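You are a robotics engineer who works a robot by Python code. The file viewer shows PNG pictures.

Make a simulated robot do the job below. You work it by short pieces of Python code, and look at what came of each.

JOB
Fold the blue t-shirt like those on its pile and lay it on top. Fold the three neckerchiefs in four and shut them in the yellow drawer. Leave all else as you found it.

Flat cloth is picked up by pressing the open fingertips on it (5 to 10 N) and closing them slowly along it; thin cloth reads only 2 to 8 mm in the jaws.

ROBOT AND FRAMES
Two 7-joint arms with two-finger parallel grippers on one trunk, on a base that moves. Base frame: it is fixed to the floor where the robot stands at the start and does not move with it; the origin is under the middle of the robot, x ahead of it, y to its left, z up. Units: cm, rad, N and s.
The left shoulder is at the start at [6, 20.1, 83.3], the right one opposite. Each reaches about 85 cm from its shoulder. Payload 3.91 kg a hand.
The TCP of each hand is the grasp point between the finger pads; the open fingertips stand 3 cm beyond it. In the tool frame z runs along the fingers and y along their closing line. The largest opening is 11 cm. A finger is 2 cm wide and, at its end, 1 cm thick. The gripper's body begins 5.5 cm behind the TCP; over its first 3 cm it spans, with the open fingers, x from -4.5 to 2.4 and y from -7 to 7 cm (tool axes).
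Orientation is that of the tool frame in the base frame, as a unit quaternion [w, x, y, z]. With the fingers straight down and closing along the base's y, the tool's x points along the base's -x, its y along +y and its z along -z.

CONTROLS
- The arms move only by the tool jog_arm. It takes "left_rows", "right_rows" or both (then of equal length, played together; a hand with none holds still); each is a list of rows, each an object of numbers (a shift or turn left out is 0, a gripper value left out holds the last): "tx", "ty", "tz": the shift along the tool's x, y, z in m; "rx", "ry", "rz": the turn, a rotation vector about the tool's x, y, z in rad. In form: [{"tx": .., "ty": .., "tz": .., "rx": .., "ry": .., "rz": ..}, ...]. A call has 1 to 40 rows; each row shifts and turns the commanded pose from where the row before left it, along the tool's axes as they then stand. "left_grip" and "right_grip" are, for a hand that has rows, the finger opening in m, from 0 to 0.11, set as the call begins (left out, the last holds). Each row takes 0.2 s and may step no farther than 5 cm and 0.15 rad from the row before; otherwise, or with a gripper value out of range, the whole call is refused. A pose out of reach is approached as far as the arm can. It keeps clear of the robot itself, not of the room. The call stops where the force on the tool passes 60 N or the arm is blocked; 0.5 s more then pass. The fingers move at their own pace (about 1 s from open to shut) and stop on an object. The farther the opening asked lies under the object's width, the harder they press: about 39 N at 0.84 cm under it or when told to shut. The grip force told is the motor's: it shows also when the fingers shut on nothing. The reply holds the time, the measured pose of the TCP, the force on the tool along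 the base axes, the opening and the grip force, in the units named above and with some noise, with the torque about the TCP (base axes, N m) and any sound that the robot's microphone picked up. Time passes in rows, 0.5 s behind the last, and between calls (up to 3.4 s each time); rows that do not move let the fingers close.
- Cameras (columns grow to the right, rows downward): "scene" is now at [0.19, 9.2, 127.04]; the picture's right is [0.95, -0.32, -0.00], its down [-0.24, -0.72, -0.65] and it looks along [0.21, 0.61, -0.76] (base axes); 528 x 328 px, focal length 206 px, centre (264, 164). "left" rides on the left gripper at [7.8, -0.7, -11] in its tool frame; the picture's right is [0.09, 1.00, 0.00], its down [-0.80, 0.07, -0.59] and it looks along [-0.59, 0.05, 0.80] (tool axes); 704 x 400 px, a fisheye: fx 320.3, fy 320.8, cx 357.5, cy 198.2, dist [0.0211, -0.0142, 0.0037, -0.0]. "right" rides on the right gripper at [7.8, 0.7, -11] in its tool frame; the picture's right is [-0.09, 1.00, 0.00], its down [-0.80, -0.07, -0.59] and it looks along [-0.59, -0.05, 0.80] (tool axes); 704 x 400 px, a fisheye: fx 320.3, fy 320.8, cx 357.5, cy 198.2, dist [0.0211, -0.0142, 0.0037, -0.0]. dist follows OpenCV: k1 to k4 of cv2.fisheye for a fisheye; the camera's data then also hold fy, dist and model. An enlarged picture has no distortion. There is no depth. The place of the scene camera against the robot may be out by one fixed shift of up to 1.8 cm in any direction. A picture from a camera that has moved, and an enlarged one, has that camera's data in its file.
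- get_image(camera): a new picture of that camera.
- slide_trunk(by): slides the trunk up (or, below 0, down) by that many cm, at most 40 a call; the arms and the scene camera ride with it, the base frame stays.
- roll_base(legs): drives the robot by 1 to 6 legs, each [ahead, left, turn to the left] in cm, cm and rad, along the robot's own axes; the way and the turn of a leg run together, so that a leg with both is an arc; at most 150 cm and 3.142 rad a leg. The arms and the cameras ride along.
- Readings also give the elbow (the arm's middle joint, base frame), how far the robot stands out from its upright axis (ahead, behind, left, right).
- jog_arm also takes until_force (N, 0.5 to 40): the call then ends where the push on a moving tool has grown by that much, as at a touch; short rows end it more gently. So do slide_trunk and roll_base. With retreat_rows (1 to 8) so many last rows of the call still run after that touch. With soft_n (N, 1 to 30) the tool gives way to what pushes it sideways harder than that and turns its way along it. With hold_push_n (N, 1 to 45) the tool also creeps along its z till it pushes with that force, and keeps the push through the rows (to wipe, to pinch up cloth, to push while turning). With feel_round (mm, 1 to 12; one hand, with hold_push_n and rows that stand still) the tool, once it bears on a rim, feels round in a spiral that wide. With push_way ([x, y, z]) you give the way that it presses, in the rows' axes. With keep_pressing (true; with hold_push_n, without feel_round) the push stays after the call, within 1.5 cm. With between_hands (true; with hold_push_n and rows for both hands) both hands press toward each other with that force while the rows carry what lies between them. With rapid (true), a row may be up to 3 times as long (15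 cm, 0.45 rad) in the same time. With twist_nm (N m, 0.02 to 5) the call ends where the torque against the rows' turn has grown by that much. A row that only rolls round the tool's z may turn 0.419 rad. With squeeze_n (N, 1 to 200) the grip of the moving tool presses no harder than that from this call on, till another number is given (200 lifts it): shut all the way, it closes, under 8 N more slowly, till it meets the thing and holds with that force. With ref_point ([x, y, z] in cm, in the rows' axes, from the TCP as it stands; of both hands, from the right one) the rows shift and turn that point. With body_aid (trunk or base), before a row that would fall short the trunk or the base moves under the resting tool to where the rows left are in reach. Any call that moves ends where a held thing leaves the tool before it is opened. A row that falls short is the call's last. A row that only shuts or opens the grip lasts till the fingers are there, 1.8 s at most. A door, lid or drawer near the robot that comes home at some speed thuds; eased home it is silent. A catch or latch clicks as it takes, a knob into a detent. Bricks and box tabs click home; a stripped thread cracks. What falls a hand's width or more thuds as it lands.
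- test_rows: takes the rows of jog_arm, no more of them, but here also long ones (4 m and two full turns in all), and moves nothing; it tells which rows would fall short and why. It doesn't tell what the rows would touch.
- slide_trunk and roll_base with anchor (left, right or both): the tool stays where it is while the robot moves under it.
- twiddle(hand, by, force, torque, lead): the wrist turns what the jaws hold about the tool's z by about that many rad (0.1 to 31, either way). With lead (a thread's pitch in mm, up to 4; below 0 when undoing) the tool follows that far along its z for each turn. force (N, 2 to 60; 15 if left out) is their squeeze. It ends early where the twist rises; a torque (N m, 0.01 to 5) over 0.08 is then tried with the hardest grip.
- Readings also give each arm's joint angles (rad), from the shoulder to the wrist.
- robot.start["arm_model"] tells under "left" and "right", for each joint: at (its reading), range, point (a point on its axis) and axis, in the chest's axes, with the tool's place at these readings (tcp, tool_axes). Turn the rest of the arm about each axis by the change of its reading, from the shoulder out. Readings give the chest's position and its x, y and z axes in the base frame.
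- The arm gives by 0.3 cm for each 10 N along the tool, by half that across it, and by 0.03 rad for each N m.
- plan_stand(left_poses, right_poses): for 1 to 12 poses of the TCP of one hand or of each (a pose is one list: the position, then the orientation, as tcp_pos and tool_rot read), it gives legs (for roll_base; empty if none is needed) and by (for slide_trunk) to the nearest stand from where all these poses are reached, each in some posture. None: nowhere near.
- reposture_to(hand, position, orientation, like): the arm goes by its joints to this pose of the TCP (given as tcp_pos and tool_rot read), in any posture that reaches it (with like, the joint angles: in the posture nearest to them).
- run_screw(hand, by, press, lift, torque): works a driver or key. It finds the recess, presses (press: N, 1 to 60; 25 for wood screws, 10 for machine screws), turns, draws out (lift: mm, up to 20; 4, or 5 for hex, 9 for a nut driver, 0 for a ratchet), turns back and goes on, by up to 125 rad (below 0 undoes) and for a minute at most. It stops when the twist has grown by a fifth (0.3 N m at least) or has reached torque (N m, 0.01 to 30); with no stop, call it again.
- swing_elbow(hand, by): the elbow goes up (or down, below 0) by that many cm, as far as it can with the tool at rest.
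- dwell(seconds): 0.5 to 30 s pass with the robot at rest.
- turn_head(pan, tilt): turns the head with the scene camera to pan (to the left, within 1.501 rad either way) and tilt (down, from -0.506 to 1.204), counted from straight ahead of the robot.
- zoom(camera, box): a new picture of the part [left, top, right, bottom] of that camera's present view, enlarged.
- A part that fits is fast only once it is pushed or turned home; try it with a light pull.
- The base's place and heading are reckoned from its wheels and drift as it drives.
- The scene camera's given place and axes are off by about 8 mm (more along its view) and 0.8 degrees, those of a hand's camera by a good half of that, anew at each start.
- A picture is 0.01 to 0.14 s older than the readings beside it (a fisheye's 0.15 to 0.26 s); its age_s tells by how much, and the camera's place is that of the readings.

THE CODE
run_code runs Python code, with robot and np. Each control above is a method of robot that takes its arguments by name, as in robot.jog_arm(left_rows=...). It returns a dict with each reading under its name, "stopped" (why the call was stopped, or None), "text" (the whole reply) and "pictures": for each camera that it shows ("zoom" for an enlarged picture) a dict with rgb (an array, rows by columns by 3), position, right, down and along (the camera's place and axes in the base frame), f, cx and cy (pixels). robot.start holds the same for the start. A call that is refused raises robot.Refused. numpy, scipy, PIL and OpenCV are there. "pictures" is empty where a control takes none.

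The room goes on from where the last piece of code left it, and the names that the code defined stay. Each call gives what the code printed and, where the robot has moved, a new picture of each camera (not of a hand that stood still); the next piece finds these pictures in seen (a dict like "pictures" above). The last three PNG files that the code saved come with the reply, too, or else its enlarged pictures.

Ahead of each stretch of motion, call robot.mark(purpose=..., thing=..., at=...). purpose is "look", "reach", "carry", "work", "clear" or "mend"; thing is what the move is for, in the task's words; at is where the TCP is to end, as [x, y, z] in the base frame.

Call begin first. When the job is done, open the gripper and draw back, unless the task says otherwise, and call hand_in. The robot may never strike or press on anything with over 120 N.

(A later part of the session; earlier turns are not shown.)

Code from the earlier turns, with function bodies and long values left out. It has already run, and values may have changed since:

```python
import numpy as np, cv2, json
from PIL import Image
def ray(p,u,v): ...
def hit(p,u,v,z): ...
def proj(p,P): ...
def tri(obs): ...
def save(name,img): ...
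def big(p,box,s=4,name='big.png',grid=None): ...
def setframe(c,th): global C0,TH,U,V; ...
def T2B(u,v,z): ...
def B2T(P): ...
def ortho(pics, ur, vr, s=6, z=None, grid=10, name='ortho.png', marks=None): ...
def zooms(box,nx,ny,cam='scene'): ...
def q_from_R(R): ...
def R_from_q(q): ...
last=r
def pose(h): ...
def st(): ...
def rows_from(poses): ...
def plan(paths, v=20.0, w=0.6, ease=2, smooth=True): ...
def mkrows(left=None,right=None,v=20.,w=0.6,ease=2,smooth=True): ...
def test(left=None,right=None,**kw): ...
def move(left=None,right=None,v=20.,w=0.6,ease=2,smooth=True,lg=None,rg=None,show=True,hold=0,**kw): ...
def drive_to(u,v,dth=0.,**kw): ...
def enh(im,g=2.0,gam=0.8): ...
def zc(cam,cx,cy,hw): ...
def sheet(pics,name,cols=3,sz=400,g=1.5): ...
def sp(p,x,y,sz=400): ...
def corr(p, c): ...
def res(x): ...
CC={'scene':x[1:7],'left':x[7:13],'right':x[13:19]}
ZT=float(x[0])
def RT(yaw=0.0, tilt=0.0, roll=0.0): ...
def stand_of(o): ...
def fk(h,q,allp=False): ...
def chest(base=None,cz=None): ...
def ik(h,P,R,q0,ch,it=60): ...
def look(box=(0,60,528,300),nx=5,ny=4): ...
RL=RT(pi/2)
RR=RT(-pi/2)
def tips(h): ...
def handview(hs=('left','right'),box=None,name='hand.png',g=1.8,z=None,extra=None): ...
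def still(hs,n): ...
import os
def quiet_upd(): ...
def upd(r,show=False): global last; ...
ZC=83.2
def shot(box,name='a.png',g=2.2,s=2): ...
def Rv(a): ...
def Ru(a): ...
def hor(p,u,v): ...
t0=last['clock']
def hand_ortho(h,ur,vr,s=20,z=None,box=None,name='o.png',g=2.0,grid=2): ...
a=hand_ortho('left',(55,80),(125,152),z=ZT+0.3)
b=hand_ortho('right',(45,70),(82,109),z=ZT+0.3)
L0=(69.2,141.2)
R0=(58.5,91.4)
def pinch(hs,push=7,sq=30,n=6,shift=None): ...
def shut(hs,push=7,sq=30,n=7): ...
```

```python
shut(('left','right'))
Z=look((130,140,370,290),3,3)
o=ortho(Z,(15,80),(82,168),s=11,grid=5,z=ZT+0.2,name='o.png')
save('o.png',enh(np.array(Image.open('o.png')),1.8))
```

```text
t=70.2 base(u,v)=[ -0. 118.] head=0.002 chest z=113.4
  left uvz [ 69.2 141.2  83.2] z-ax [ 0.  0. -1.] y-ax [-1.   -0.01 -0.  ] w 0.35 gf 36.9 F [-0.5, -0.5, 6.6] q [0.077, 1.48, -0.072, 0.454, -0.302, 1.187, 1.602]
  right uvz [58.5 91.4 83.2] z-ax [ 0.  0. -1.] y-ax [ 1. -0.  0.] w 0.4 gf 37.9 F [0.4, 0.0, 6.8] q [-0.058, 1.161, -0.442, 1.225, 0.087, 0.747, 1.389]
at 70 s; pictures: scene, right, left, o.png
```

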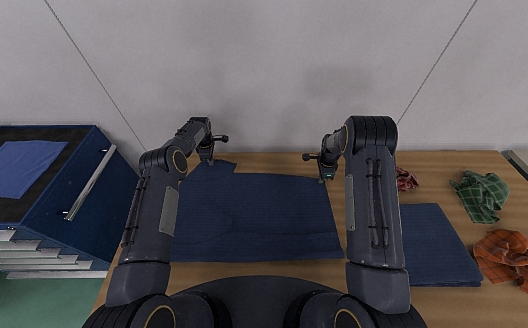

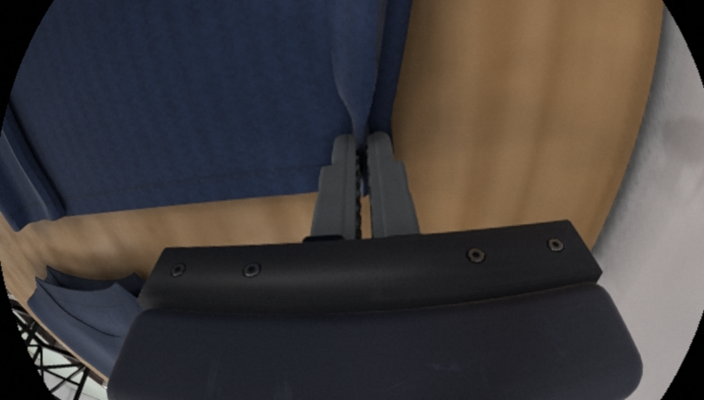

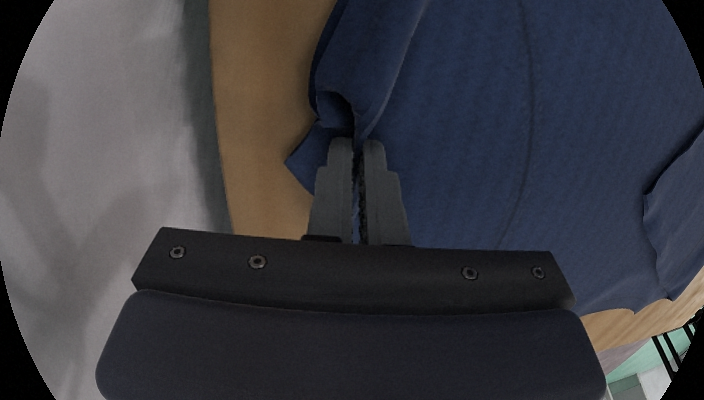

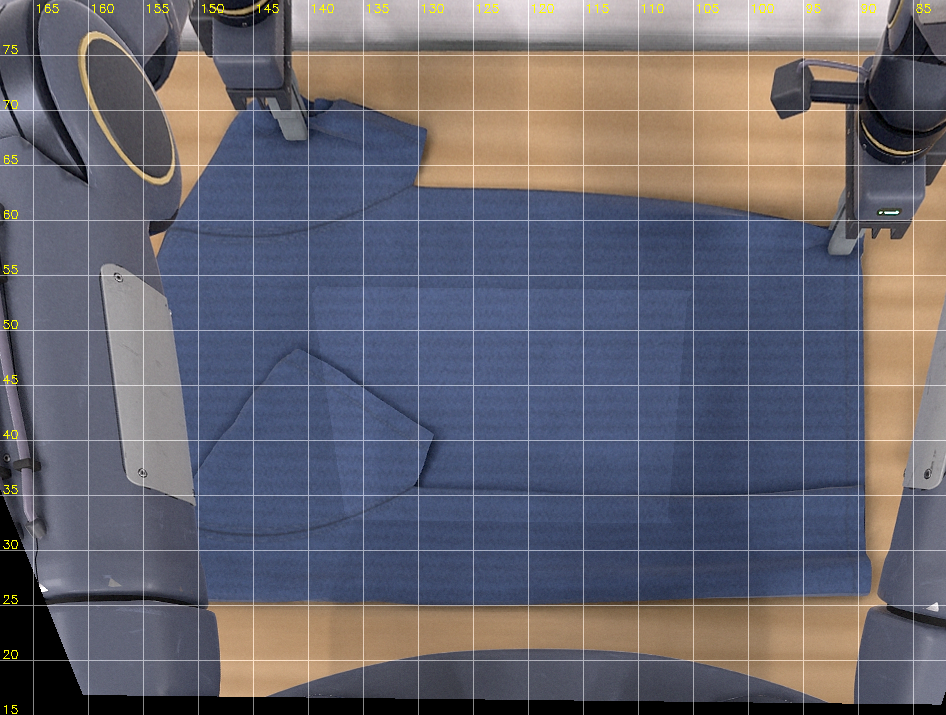

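```python
robot.mark(purpose='work',thing='blue t-shirt',at=list(T2B(39.1,141.2,ZC+1.9)))
LS=[(3,4),(7,8.5),(12.7,12.3),(17.5,12.5),(22.8,10.5),(27.2,6.1),(29.9,2.0)]
RS=[(0.6,1.3),(1.6,2.6),(3.1,3.7),(5.3,3.9),(7.3,3.3),(8.3,2.3),(8.8,1.5)]
move(left=[(T2B(69.0-s,141.2,ZC+h),RL) for s,h in LS],right=[(T2B(58.3-s,91.4,ZC+h),RR) for s,h in RS],v=12)
Z=look((130,140,370,290),3,3)
o=ortho(Z,(15,70),(82,168),s=11,grid=5,z=ZT+0.7,name='o.png')
save('o.png',enh(np.array(Image.open('o.png')),1.8))
```

```text
t=75.0 base(u,v)=[ -0. 118.] head=0.002 chest z=113.4
  left uvz [ 39.1 141.4  85. ] z-ax [-0.01 -0.01 -1.  ] y-ax [-1.    0.01  0.01] w 0.35 gf 36.9 F [0.7, 0.3, 0.3] q [-0.082, 0.826, -0.305, 2.056, -0.468, 0.271, 1.89]
  right uvz [49.4 91.4 84.4] z-ax [-0.   -0.01 -1.  ] y-ax [ 1. -0. -0.] w 0.4 gf 37.1 F [0.0, 0.0, 0.6] q [-0.12, 0.983, -0.471, 1.649, 0.073, 0.513, 1.363]
at 75 s; pictures: scene, right, left, o.png
```

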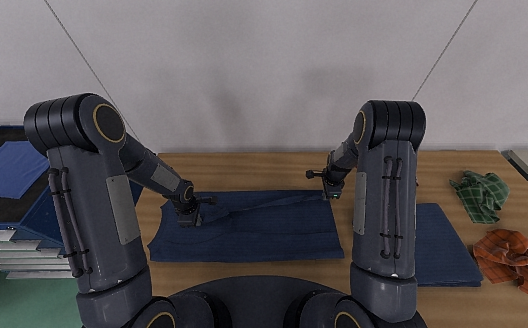

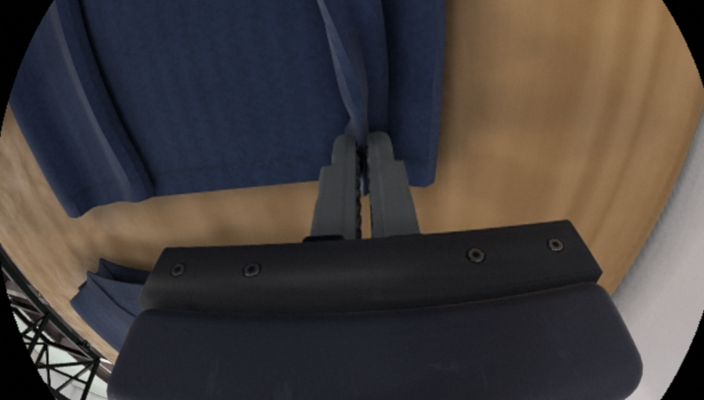

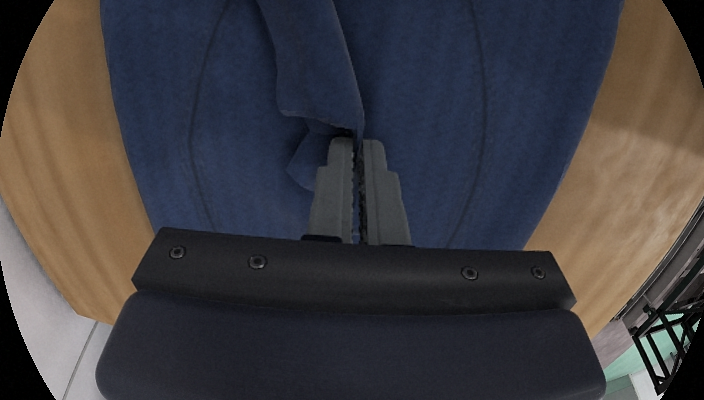

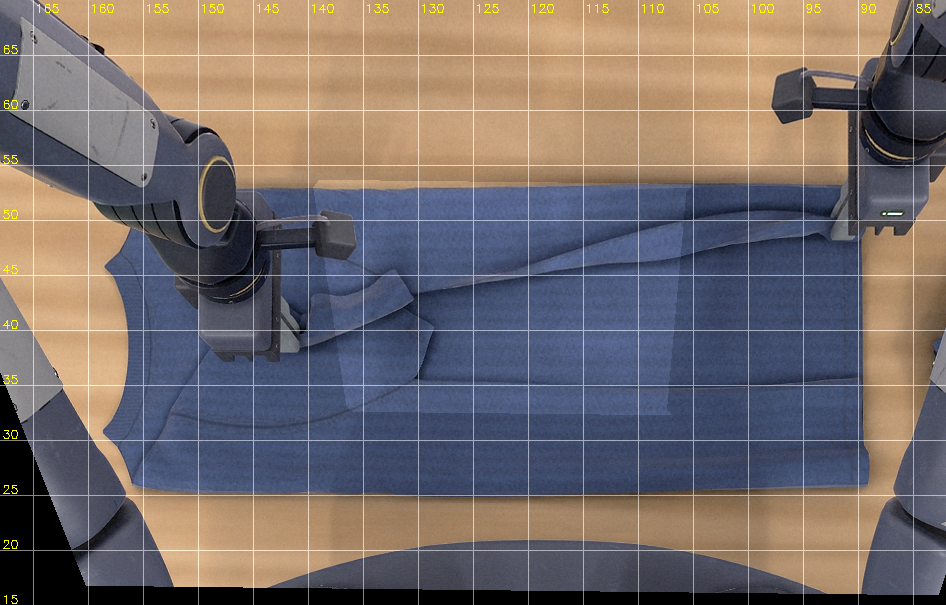

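```python
RLt=Rv(-0.15)@RL
move(left=[(T2B(39.6,141.2,85.9),Rv(-0.08)@RL),(T2B(40.2,140.6,84.9),RLt)],right=[(T2B(49.4,92.5,85.2),RR),(T2B(49.4,93.5,83.95),RR)],lg=8,rg=4.0,v=2.5,w=0.2)
```

```text
t=77.1 base(u,v)=[ -0. 118.] head=0.002 chest z=113.4
  left uvz [ 40.2 140.6  84.8] z-ax [-0.15  0.   -0.99] y-ax [-0.99 -0.    0.15] w 8.0 gf 0.0 F [0.3, 0.7, 0.2] q [-0.026, 0.869, -0.201, 1.913, -0.435, 0.52, 1.881]
  right uvz [49.4 93.5 84. ] z-ax [-0.  0. -1.] y-ax [ 1.  0. -0.] w 4.0 gf 0.1 F [-0.2, -0.1, 0.1] q [-0.154, 1.004, -0.464, 1.655, 0.087, 0.503, 1.393]
at 77 s; pictures: scene, right, left
```

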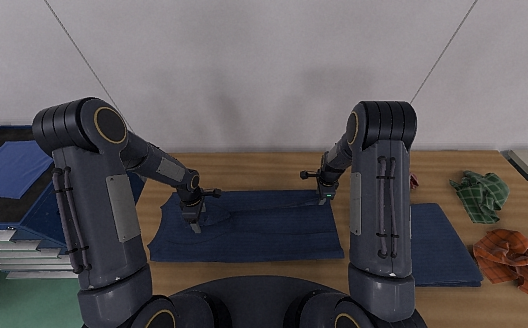

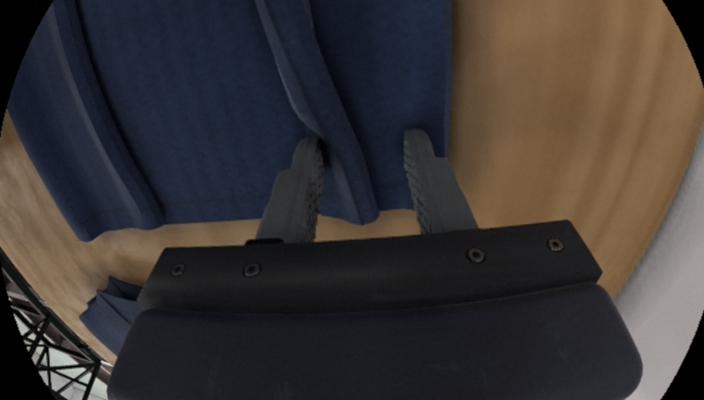

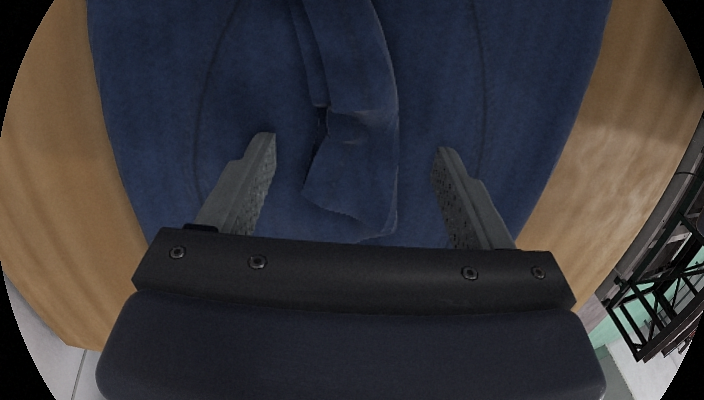

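```python
robot.mark(purpose='work',thing='blue t-shirt',at=list(T2B(29.5,139.5,84.9)))
move(left=[(T2B(35,140,84.75),RLt),(T2B(29.5,139.5,84.85),RLt),(T2B(31,138,95),RL)],
     right=[(T2B(44.5,93.7,83.85),RR),(T2B(39.5,94,83.9),RR),(T2B(40,95,95),RR)],v=9)
z=shot([130,160,370,290])
```

```text
t=80.5 base(u,v)=[ -0. 118.] head=0.002 chest z=113.4
  left uvz [ 31. 138.  95.] z-ax [-0.  0. -1.] y-ax [-1.  0.  0.] w 8.0 gf 0.0 F [0.3, 0.2, -0.3] q [-0.389, 0.436, -0.391, 2.368, -0.476, 0.422, 2.039]
  right uvz [40.  95.  94.9] z-ax [-0.01  0.   -1.  ] y-ax [ 1.    0.   -0.01] w 4.0 gf 0.1 F [-0.2, 0.0, 0.4] q [-0.457, 0.62, -0.654, 2.051, 0.033, 0.545, 1.447]
at 80 s; pictures: scene, right, left, a.png
```

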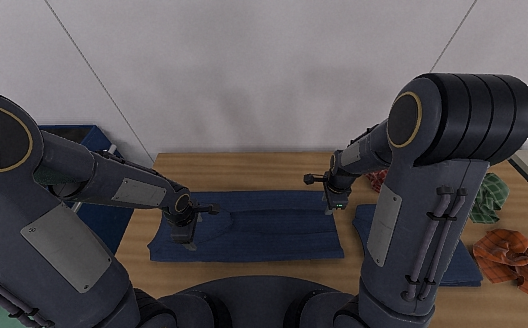

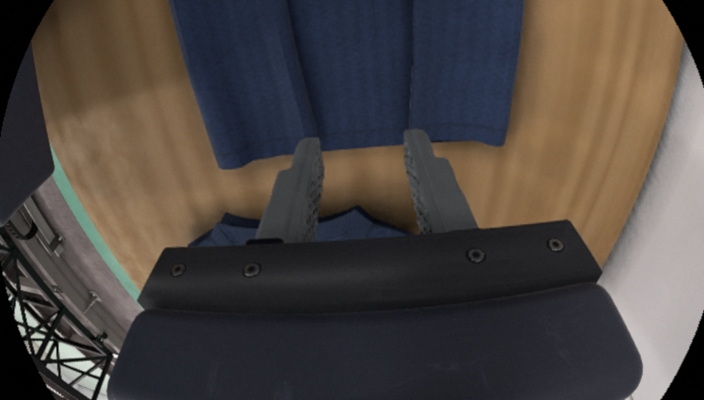

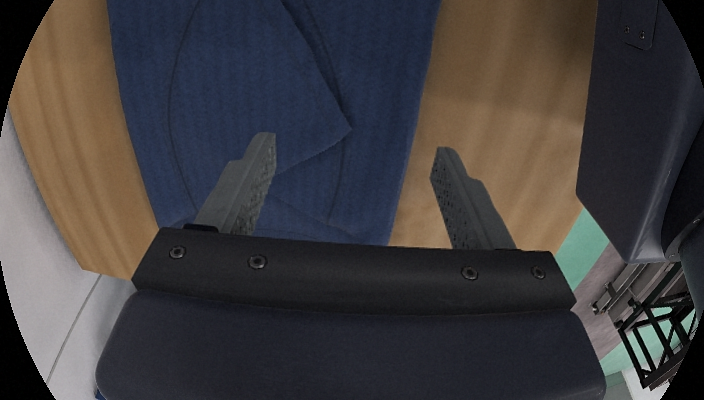

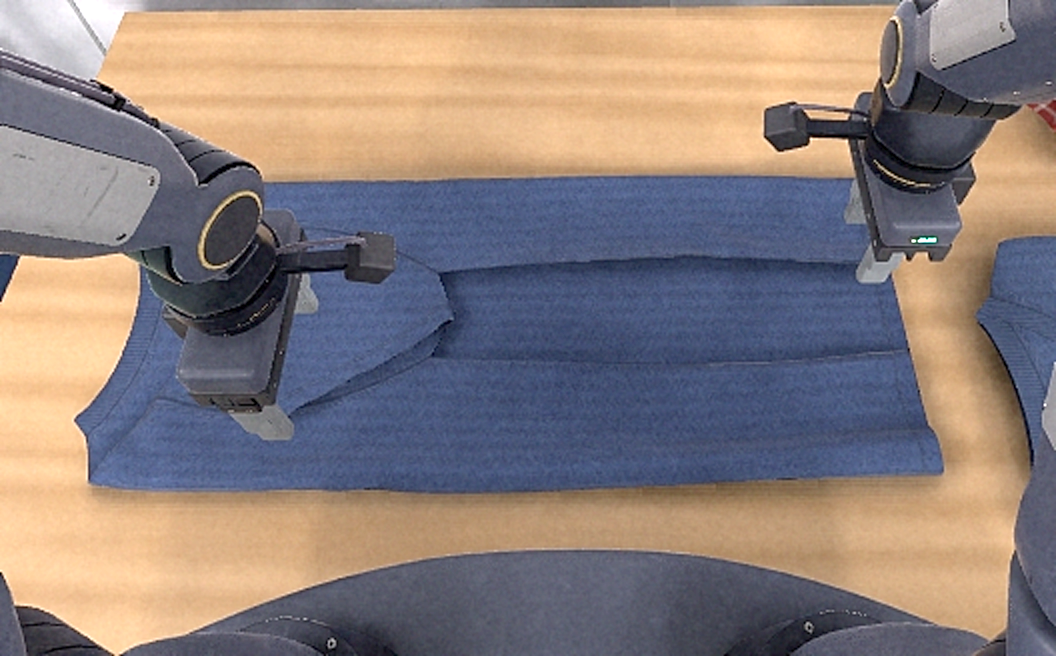

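```python
p=corr(seen['left'],CC['left']); A=hit(p,634,261,97.5); d=ray(p,577,193); o=p['position']; t=np.linalg.norm(A[:2]-o[:2])/np.linalg.norm(d[:2]); print('chest corner',B2T(A),B2T(o+t*d))
robot.mark(purpose='reach',thing='blue t-shirt',at=list(T2B(28.5,93,83.6)))
drive_to(-9,105)
Z=look((130,130,370,275),3,3)
o=ortho(Z,(12,62),(72,168),s=11,grid=5,z=ZT+0.7,name='o.png')
save('o.png',enh(np.array(Image.open('o.png')),1.8))
R0_=RT(0)
test(left=[(T2B(28.5,93,88),R0_),(T2B(28.5,93,83.6),R0_),(T2B(28.5,113,103),R0_),(T2B(28.5,125,84),R0_),(T2B(28.5,135,84),R0_)],
     right=[(T2B(50.5,93,88),R0_),(T2B(50.5,93,83.6),R0_),(T2B(50.5,113,103),R0_),(T2B(50.5,125,84),R0_),(T2B(50.5,135,84),R0_)])
```

```text
chest corner [ 15.45890924 139.17833276  97.5       ] [ 15.60715396 139.43650424  90.71873906]
leg [-8.9780e+00 -1.3017e+01 -2.0000e-03]
t=81.7 base(u,v)=[ -8.7 105.3] head=0.004 chest z=113.4
  left uvz [ 22.1 124.5  95.1] z-ax [-0.    0.01 -1.  ] y-ax [-1.  0.  0.] w 8.0 gf 0.1 F [-0.2, -0.3, 0.4] q [-0.387, 0.438, -0.391, 2.367, -0.476, 0.421, 2.037]
  right uvz [31.  81.5 95. ] z-ax [ 0.    0.01 -1.  ] y-ax [ 1. -0.  0.] w 4.0 gf 0.1 F [-0.4, -0.8, 0.5] q [-0.463, 0.618, -0.658, 2.056, 0.031, 0.538, 1.45]
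TEST(33 rows): right hand would fall short: row 29, 30, 31, 32, 33 (row 29: joint 4 at its end (1 is at the shoulder); short by 0.8 cm and 0.0 rad; no clear posture reaches the last pose from here; it does with the base 14.1 cm ahead and 14.1 to the left; with body_aid the robot looks for a place from which the rows are in reach)
at 82 s; pictures: scene, right, left, o.png
```

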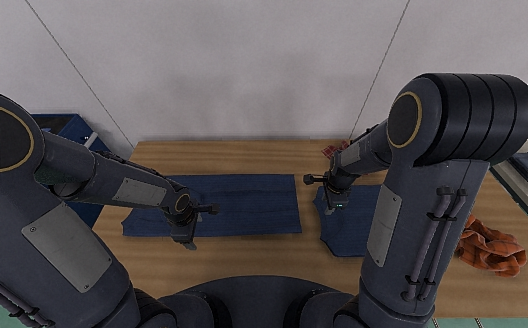

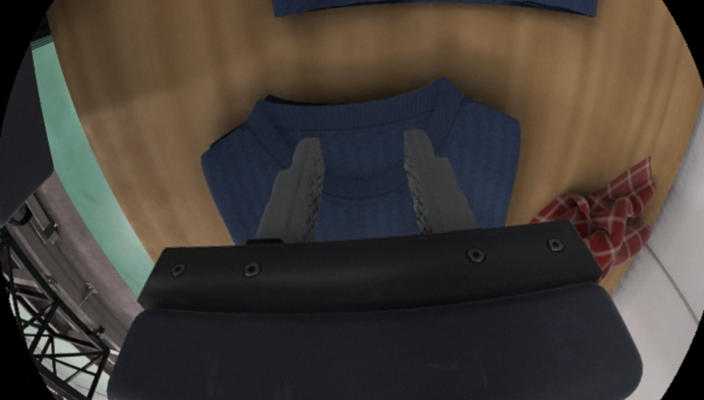

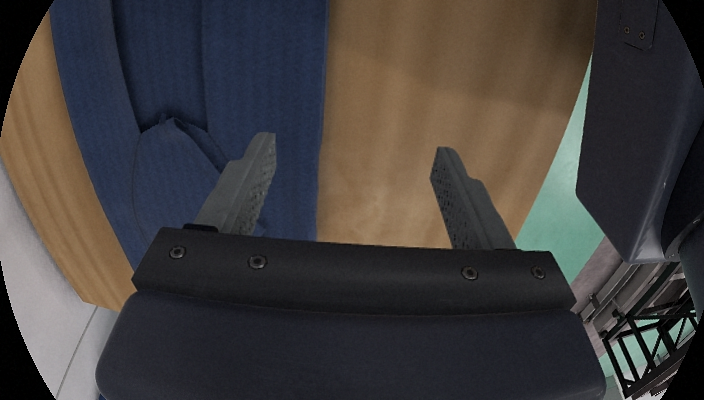

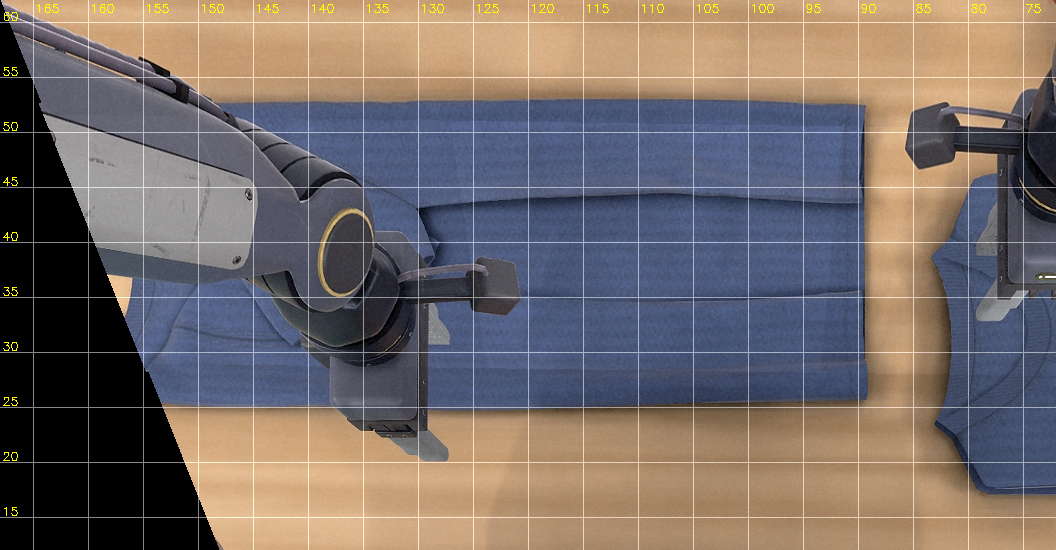

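```python
L0=(29.3,91.9); R0=(49.6,91.9)
robot.mark(purpose='reach',thing='blue t-shirt',at=list(T2B(*L0,83.6)))
move(left=[(T2B(27,101,92),RT(0.5)),(T2B(*L0,86),R0_)],right=[(T2B(46,88,93),RT(-0.5)),(T2B(*R0,86),R0_)],lg=3.8,rg=3.8)
HV=handview(z=ZT+0.6)
```

```text
t=86.0 base(u,v)=[ -8.7 105.3] head=0.004 chest z=113.5
  left uvz [29.4 92.2 86. ] z-ax [-0.01  0.   -1.  ] y-ax [-0.  1.  0.] w 3.8 gf 0.1 F [0.2, 0.3, 0.2] q [-0.607, 1.234, 0.173, 1.566, -0.695, 0.71, 1.3]
  right uvz [49.8 92.  85.9] z-ax [-0. -0. -1.] y-ax [ 0.  1. -0.] w 3.7 gf 0.0 F [0.2, -0.3, 0.2] q [-0.178, 1.161, -0.161, 1.234, -0.283, 0.815, 0.312]
at 86 s; pictures: scene, right, left, hand.png
```

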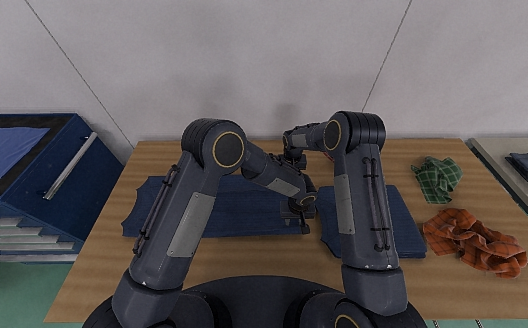

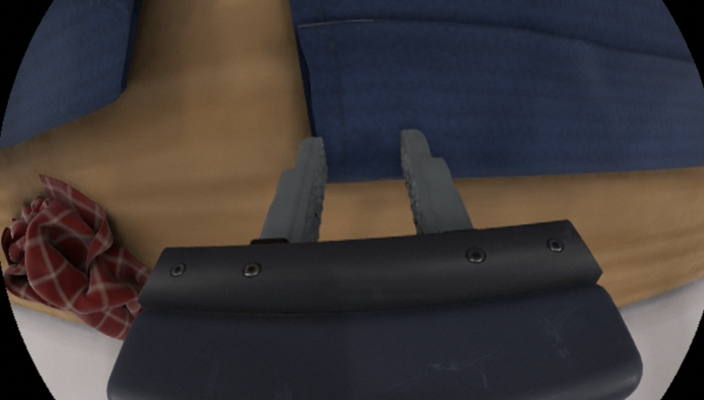

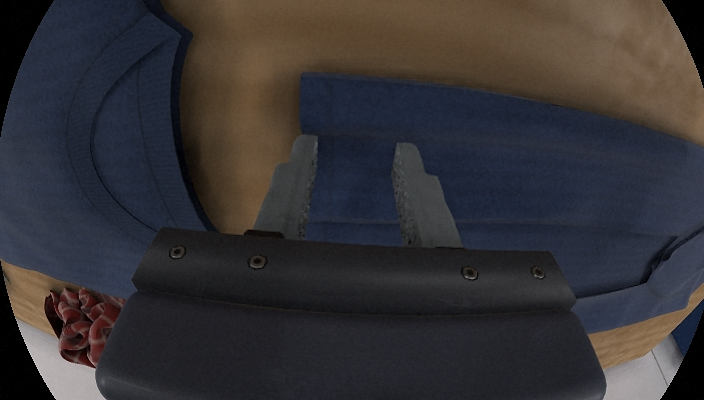

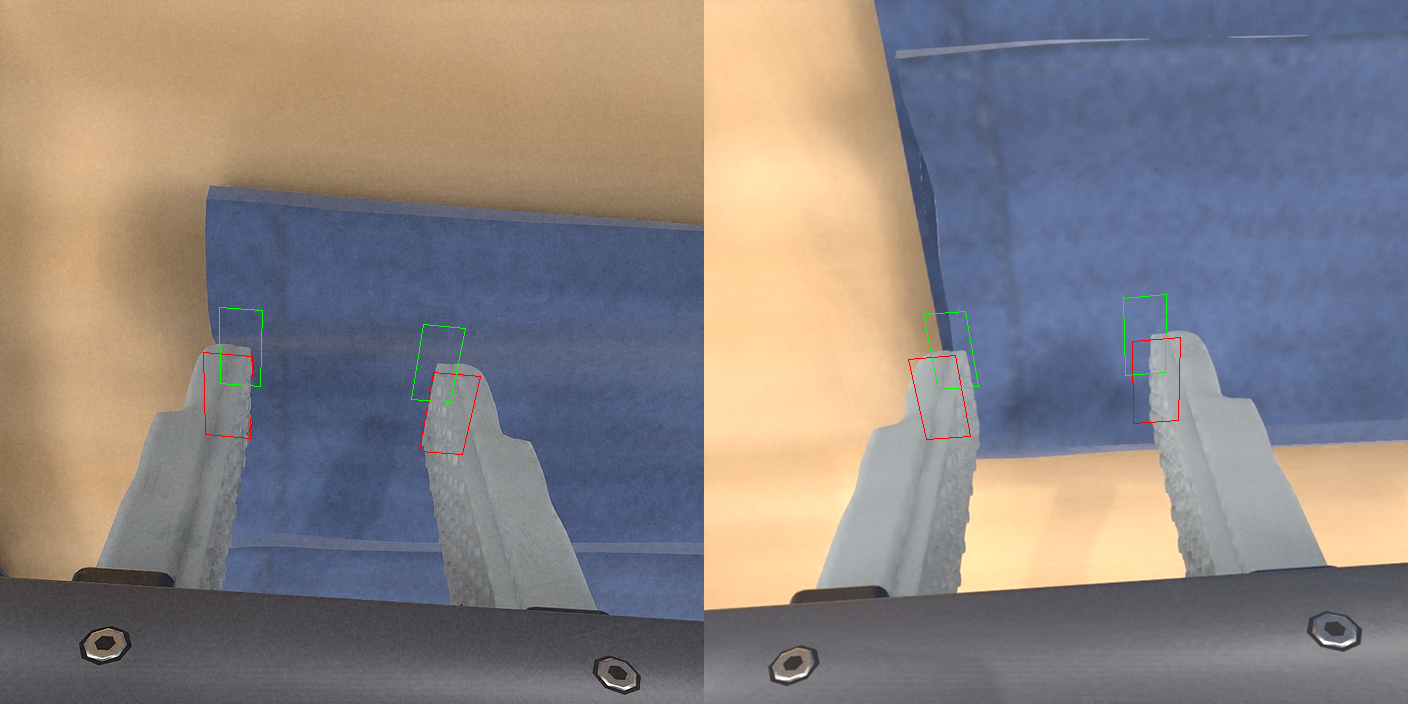

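```python
CC['right']=CC['right']+np.array([-0.25,0.1,0,0,0,0]); CC['left']=CC['left']+np.array([0.04,0.12,0,0,0,0])
L0=(29.1,92.0); R0=(49.8,92.0)
move(left=[(T2B(*L0,84.2),R0_)],right=[(T2B(*R0,84.2),R0_)],v=8,show=False)
pinch(('left','right'),push=8,n=5)
shut(('left','right'),push=8)
HV=handview()
```

```text
t=88.1 base(u,v)=[ -8.7 105.3] head=0.004 chest z=113.5
  left uvz [29.1 92.  83.5] z-ax [ 0.   -0.01 -1.  ] y-ax [-0.    1.   -0.01] w 3.8 gf 0.1 F [0.6, 0.4, 6.9] q [-0.618, 1.288, 0.141, 1.559, -0.714, 0.644, 1.323]
  right uvz [49.8 92.  83.5] z-ax [ 0.01 -0.   -1.  ] y-ax [ 0.  1. -0.] w 3.67 gf 0.1 F [-0.9, 0.0, 5.4] q [-0.164, 1.208, -0.166, 1.225, -0.286, 0.763, 0.316]
t=91.1 base(u,v)=[ -8.7 105.3] head=0.004 chest z=113.5
  left uvz [29.2 91.9 83.5] z-ax [ 0.   -0.01 -1.  ] y-ax [-0.    1.   -0.01] w 0.23 gf 38.9 F [1.5, 0.6, 9.7] q [-0.618, 1.29, 0.143, 1.553, -0.71, 0.646, 1.321]
  right uvz [49.8 92.  83.5] z-ax [ 0.01 -0.   -1.  ] y-ax [ 0.  1. -0.] w 0.45 gf 32.7 F [0.1, -0.8, 8.0] q [-0.164, 1.21, -0.168, 1.225, -0.288, 0.759, 0.316]
at 91 s; pictures: scene, right, left, hand.png
```

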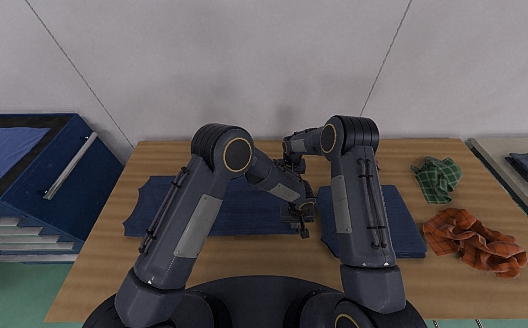

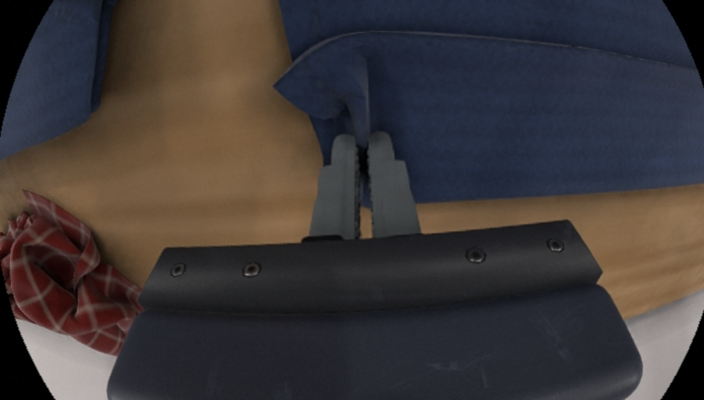

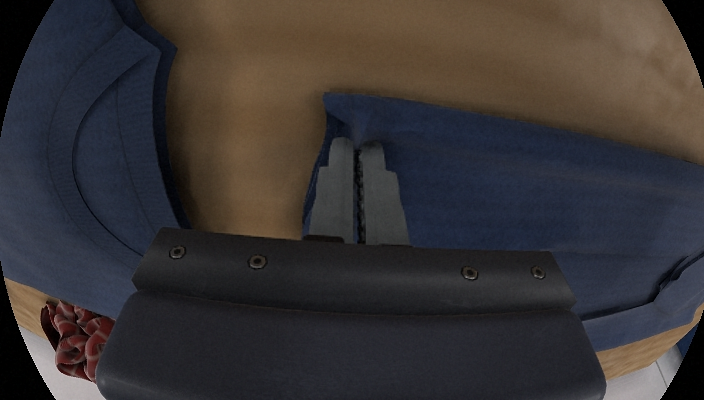

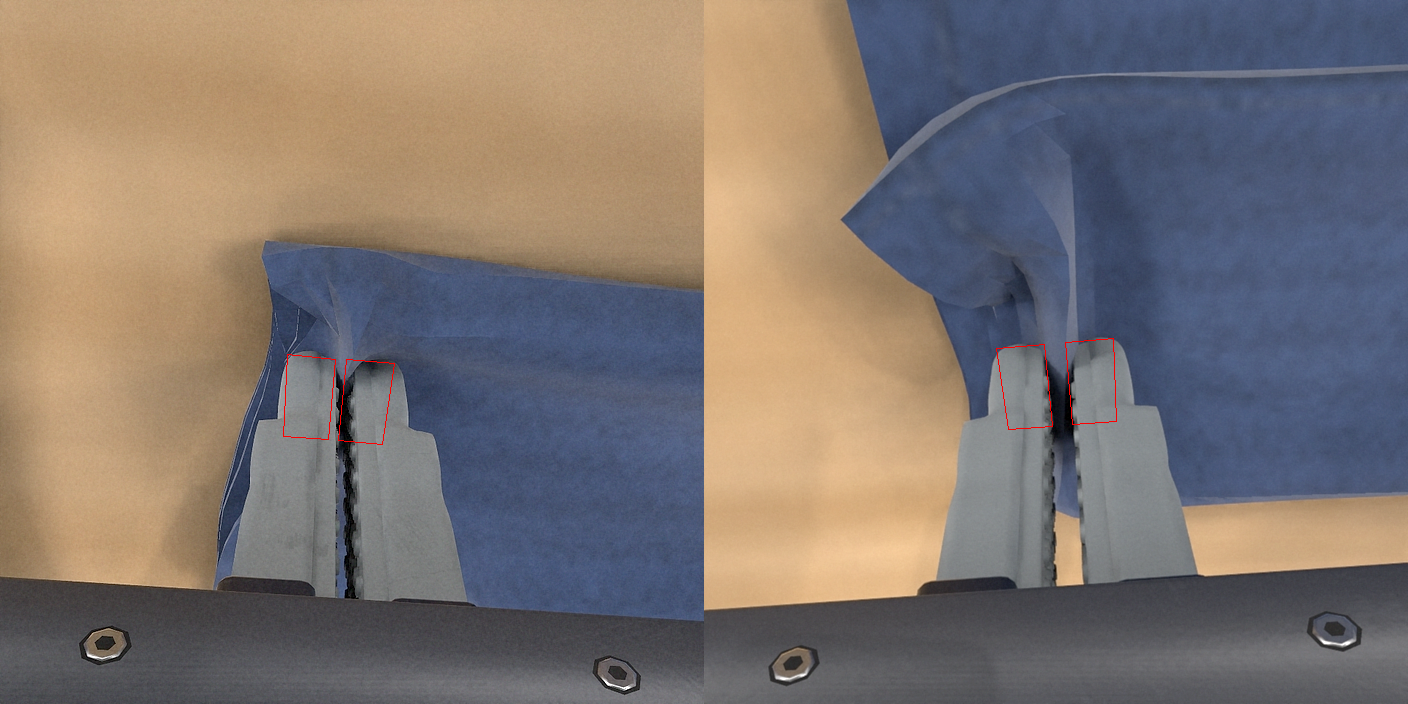

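```python
robot.mark(purpose='mend',thing='blue t-shirt',at=list(T2B(29.1,94,83.6)))
upd(robot.jog_arm(**still(('left','right'),3),left_grip=0.04,right_grip=0.04),show=False)
L0=(29.3,94.2); R0=(49.6,94.2)
move(left=[(T2B(29.1,92,85.3),R0_)],right=[(T2B(49.8,92,85.3),R0_)],v=8)
HV=handview(z=ZT+0.6)
```

```text
t=99.1 base(u,v)=[ -8.7 105.3] head=0.004 chest z=113.5
  left uvz [29.  92.2 84.8] z-ax [ 0.  0. -1.] y-ax [0. 1. 0.] w 4.03 gf 0.0 F [0.3, 0.1, -0.2] q [-0.623, 1.255, 0.15, 1.576, -0.7, 0.672, 1.311]
  right uvz [49.7 92.1 84.8] z-ax [-0. -0. -1.] y-ax [-0.  1. -0.] w 4.05 gf 0.2 F [-0.1, 0.0, 0.1] q [-0.171, 1.18, -0.162, 1.234, -0.283, 0.792, 0.309]
at 99 s; pictures: scene, right, left, hand.png
```

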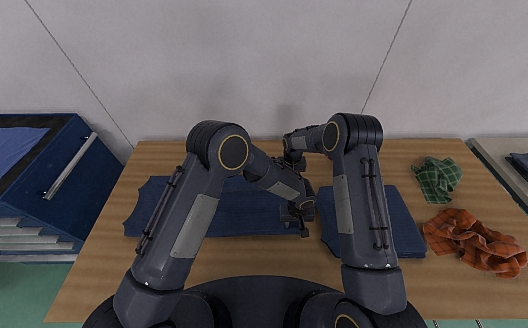

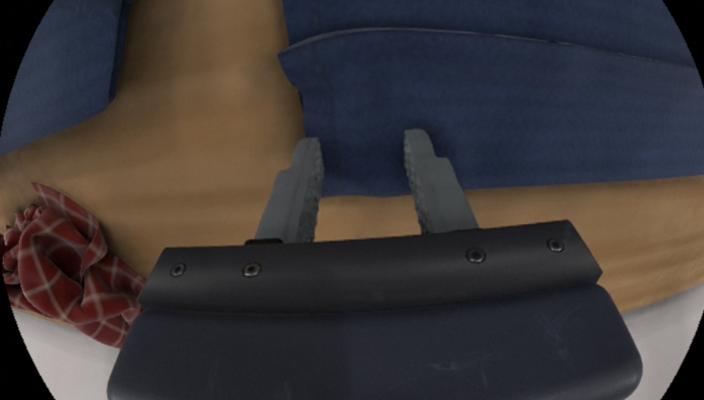

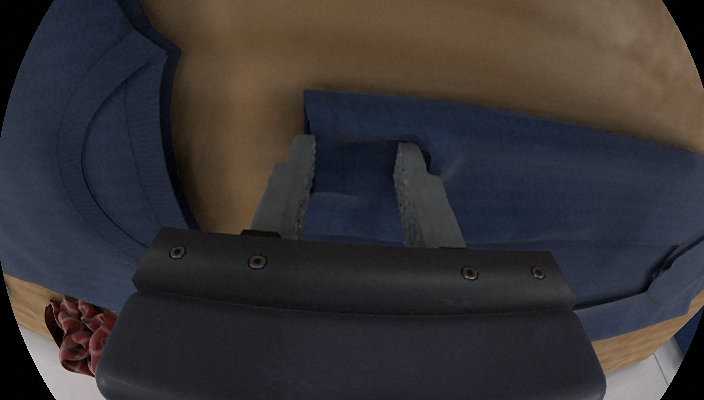

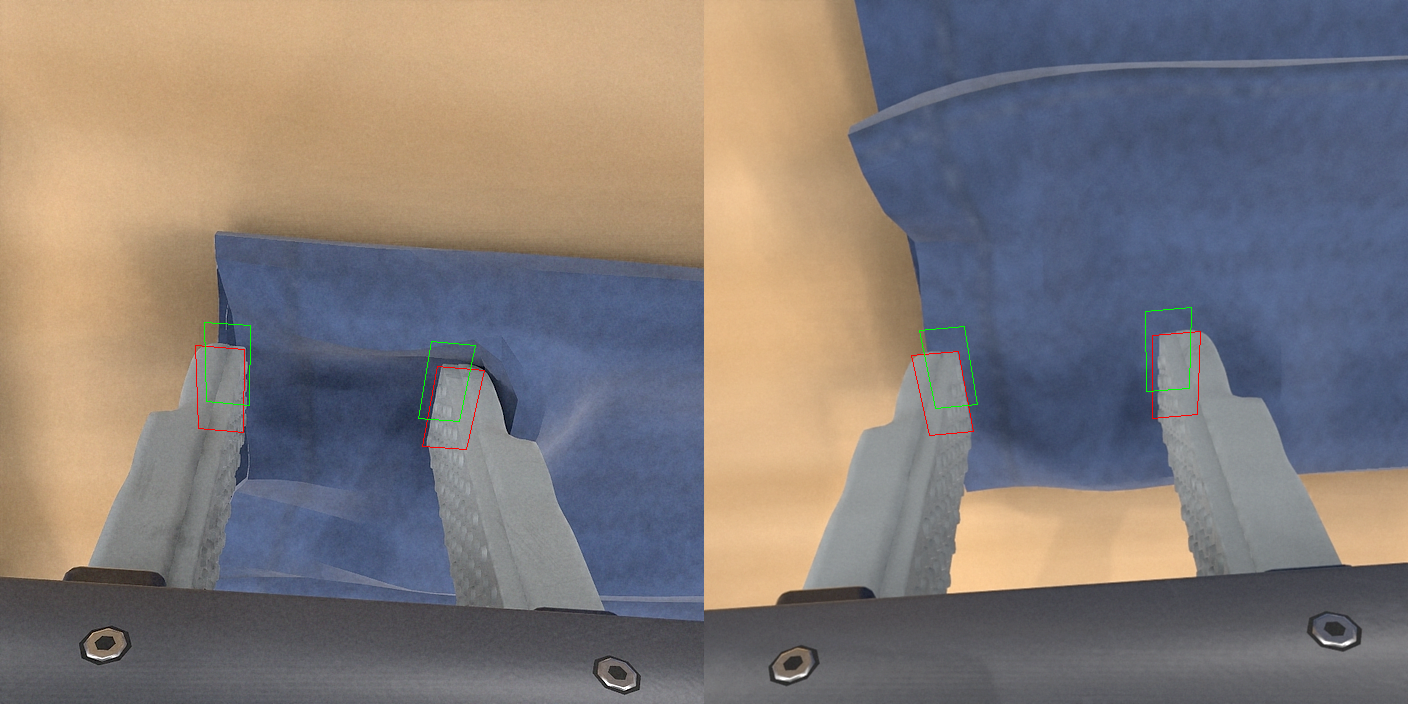

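```python
L0=(29.6,94.8); R0=(49.3,94.8)
move(left=[(T2B(29.4,93.5,85.6),R0_),(T2B(*L0,85.2),R0_),(T2B(*L0,84.1),R0_)],right=[(T2B(49.5,93.5,85.6),R0_),(T2B(*R0,85.2),R0_),(T2B(*R0,84.1),R0_)],v=4,lg=7,rg=7,show=False)
pinch(('left','right'),push=10,n=6)
t0=last['clock']
shut(('left','right'),push=10,sq=7.5,n=14)
HV=handview()
```

```text
t=103.0 base(u,v)=[ -8.7 105.3] head=0.004 chest z=113.5
  left uvz [29.7 94.8 83.5] z-ax [ 0.    0.01 -1.  ] y-ax [-0.    1.    0.01] w 7.05 gf 1.0 F [0.1, 0.9, 9.9] q [-0.588, 1.257, 0.112, 1.606, -0.714, 0.634, 1.292]
  right uvz [49.3 94.8 83.4] z-ax [-0. -0. -1.] y-ax [-0.  1. -0.] w 6.92 gf 0.1 F [-1.4, -0.3, 9.6] q [-0.213, 1.234, -0.164, 1.213, -0.278, 0.775, 0.356]
t=110.7 base(u,v)=[ -8.7 105.3] head=0.004 chest z=113.5
  left uvz [29.7 94.8 83.5] z-ax [ 0.01  0.01 -1.  ] y-ax [-0.    1.    0.01] w 1.93 gf 6.2 F [0.9, 2.1, 12.8] q [-0.593, 1.251, 0.103, 1.616, -0.717, 0.614, 1.299]
  right uvz [49.4 94.8 83.4] z-ax [ 0. -0. -1.] y-ax [-0.  1. -0.] w 1.45 gf 5.6 F [-1.4, -0.9, 9.9] q [-0.211, 1.232, -0.166, 1.215, -0.276, 0.77, 0.354]
at 111 s; pictures: scene, right, left, hand.png
```

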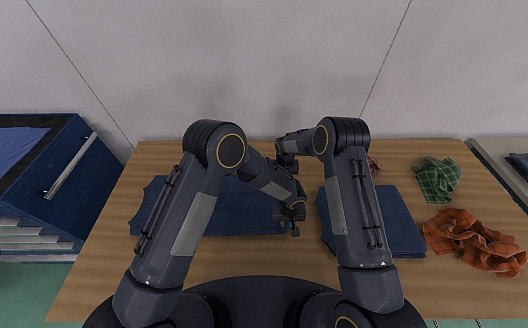

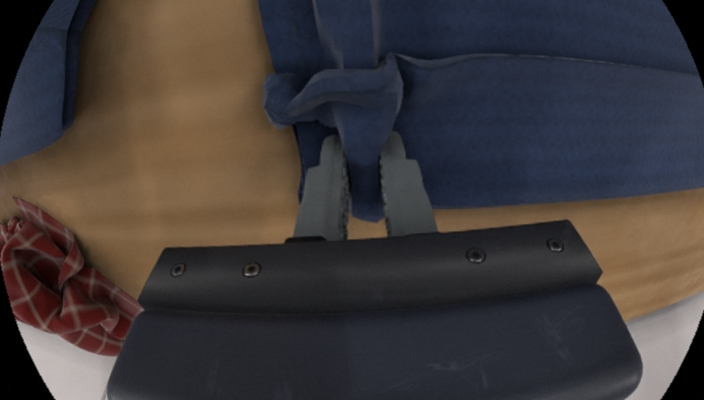

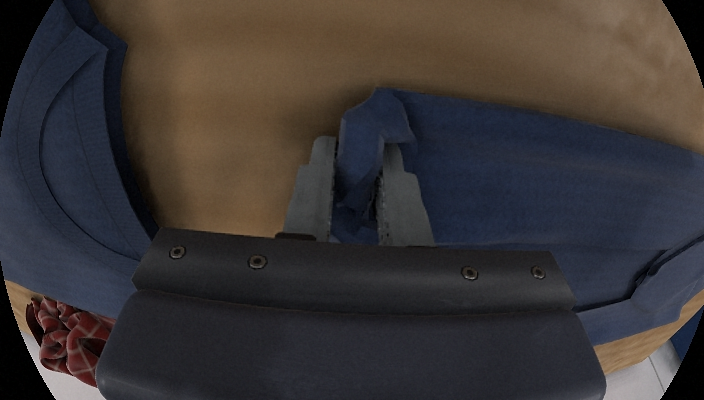

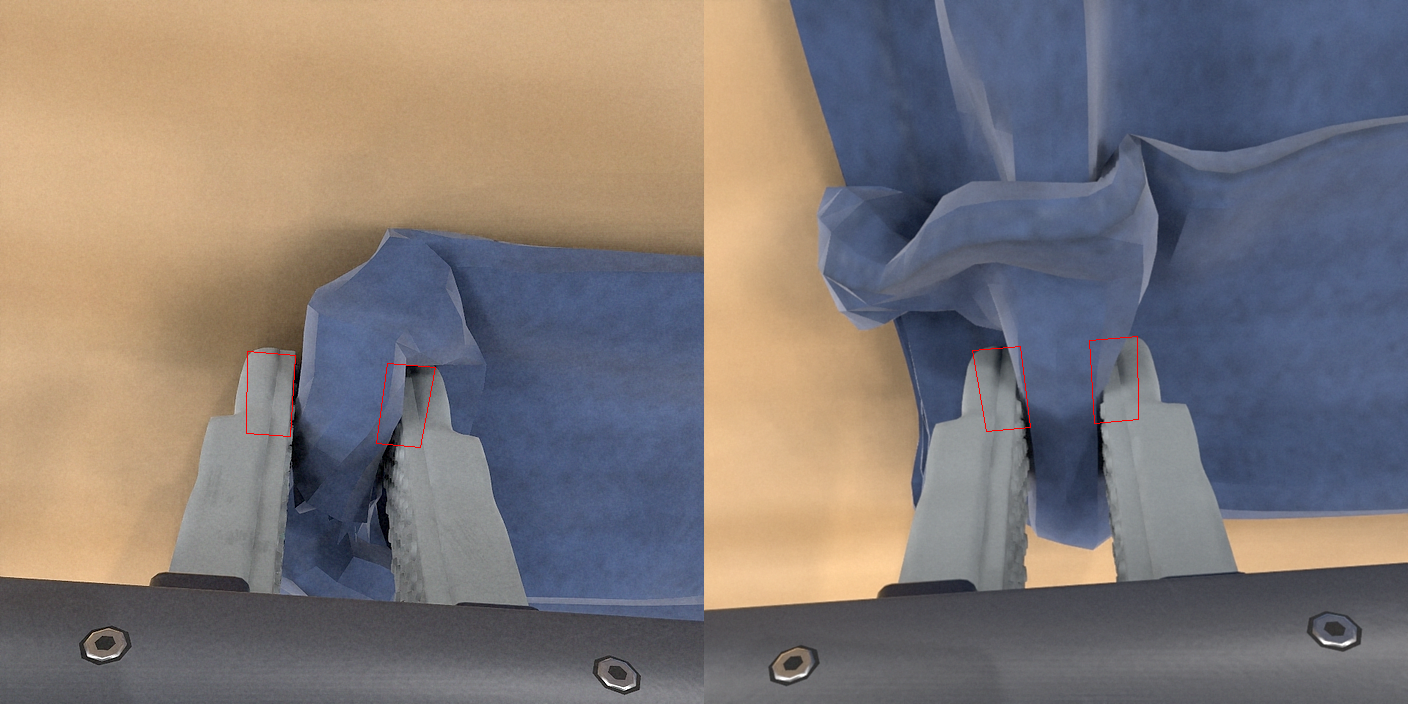

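```python
shut(('left','right'),push=6,sq=35,n=3)
HV=handview()
Z=look((110,150,370,260),4,2)
o=ortho(Z,(12,62),(72,168),s=11,grid=5,z=ZT+0.7,name='o.png')
save('o.png',enh(np.array(Image.open('o.png')),1.8))
```

```text
t=112.2 base(u,v)=[ -8.7 105.3] head=0.004 chest z=113.5
  left uvz [29.6 94.8 83.6] z-ax [ 0.01  0.01 -1.  ] y-ax [-0.    1.    0.01] w 1.25 gf 32.1 F [1.3, 1.3, 6.3] q [-0.595, 1.251, 0.105, 1.614, -0.712, 0.623, 1.297]
  right uvz [49.4 94.8 83.6] z-ax [ 0.  0. -1.] y-ax [-0.  1.  0.] w 0.65 gf 33.1 F [-0.8, -0.1, 6.1] q [-0.213, 1.227, -0.166, 1.222, -0.276, 0.766, 0.354]
at 112 s; pictures: scene, right, left, hand.png, o.png
```

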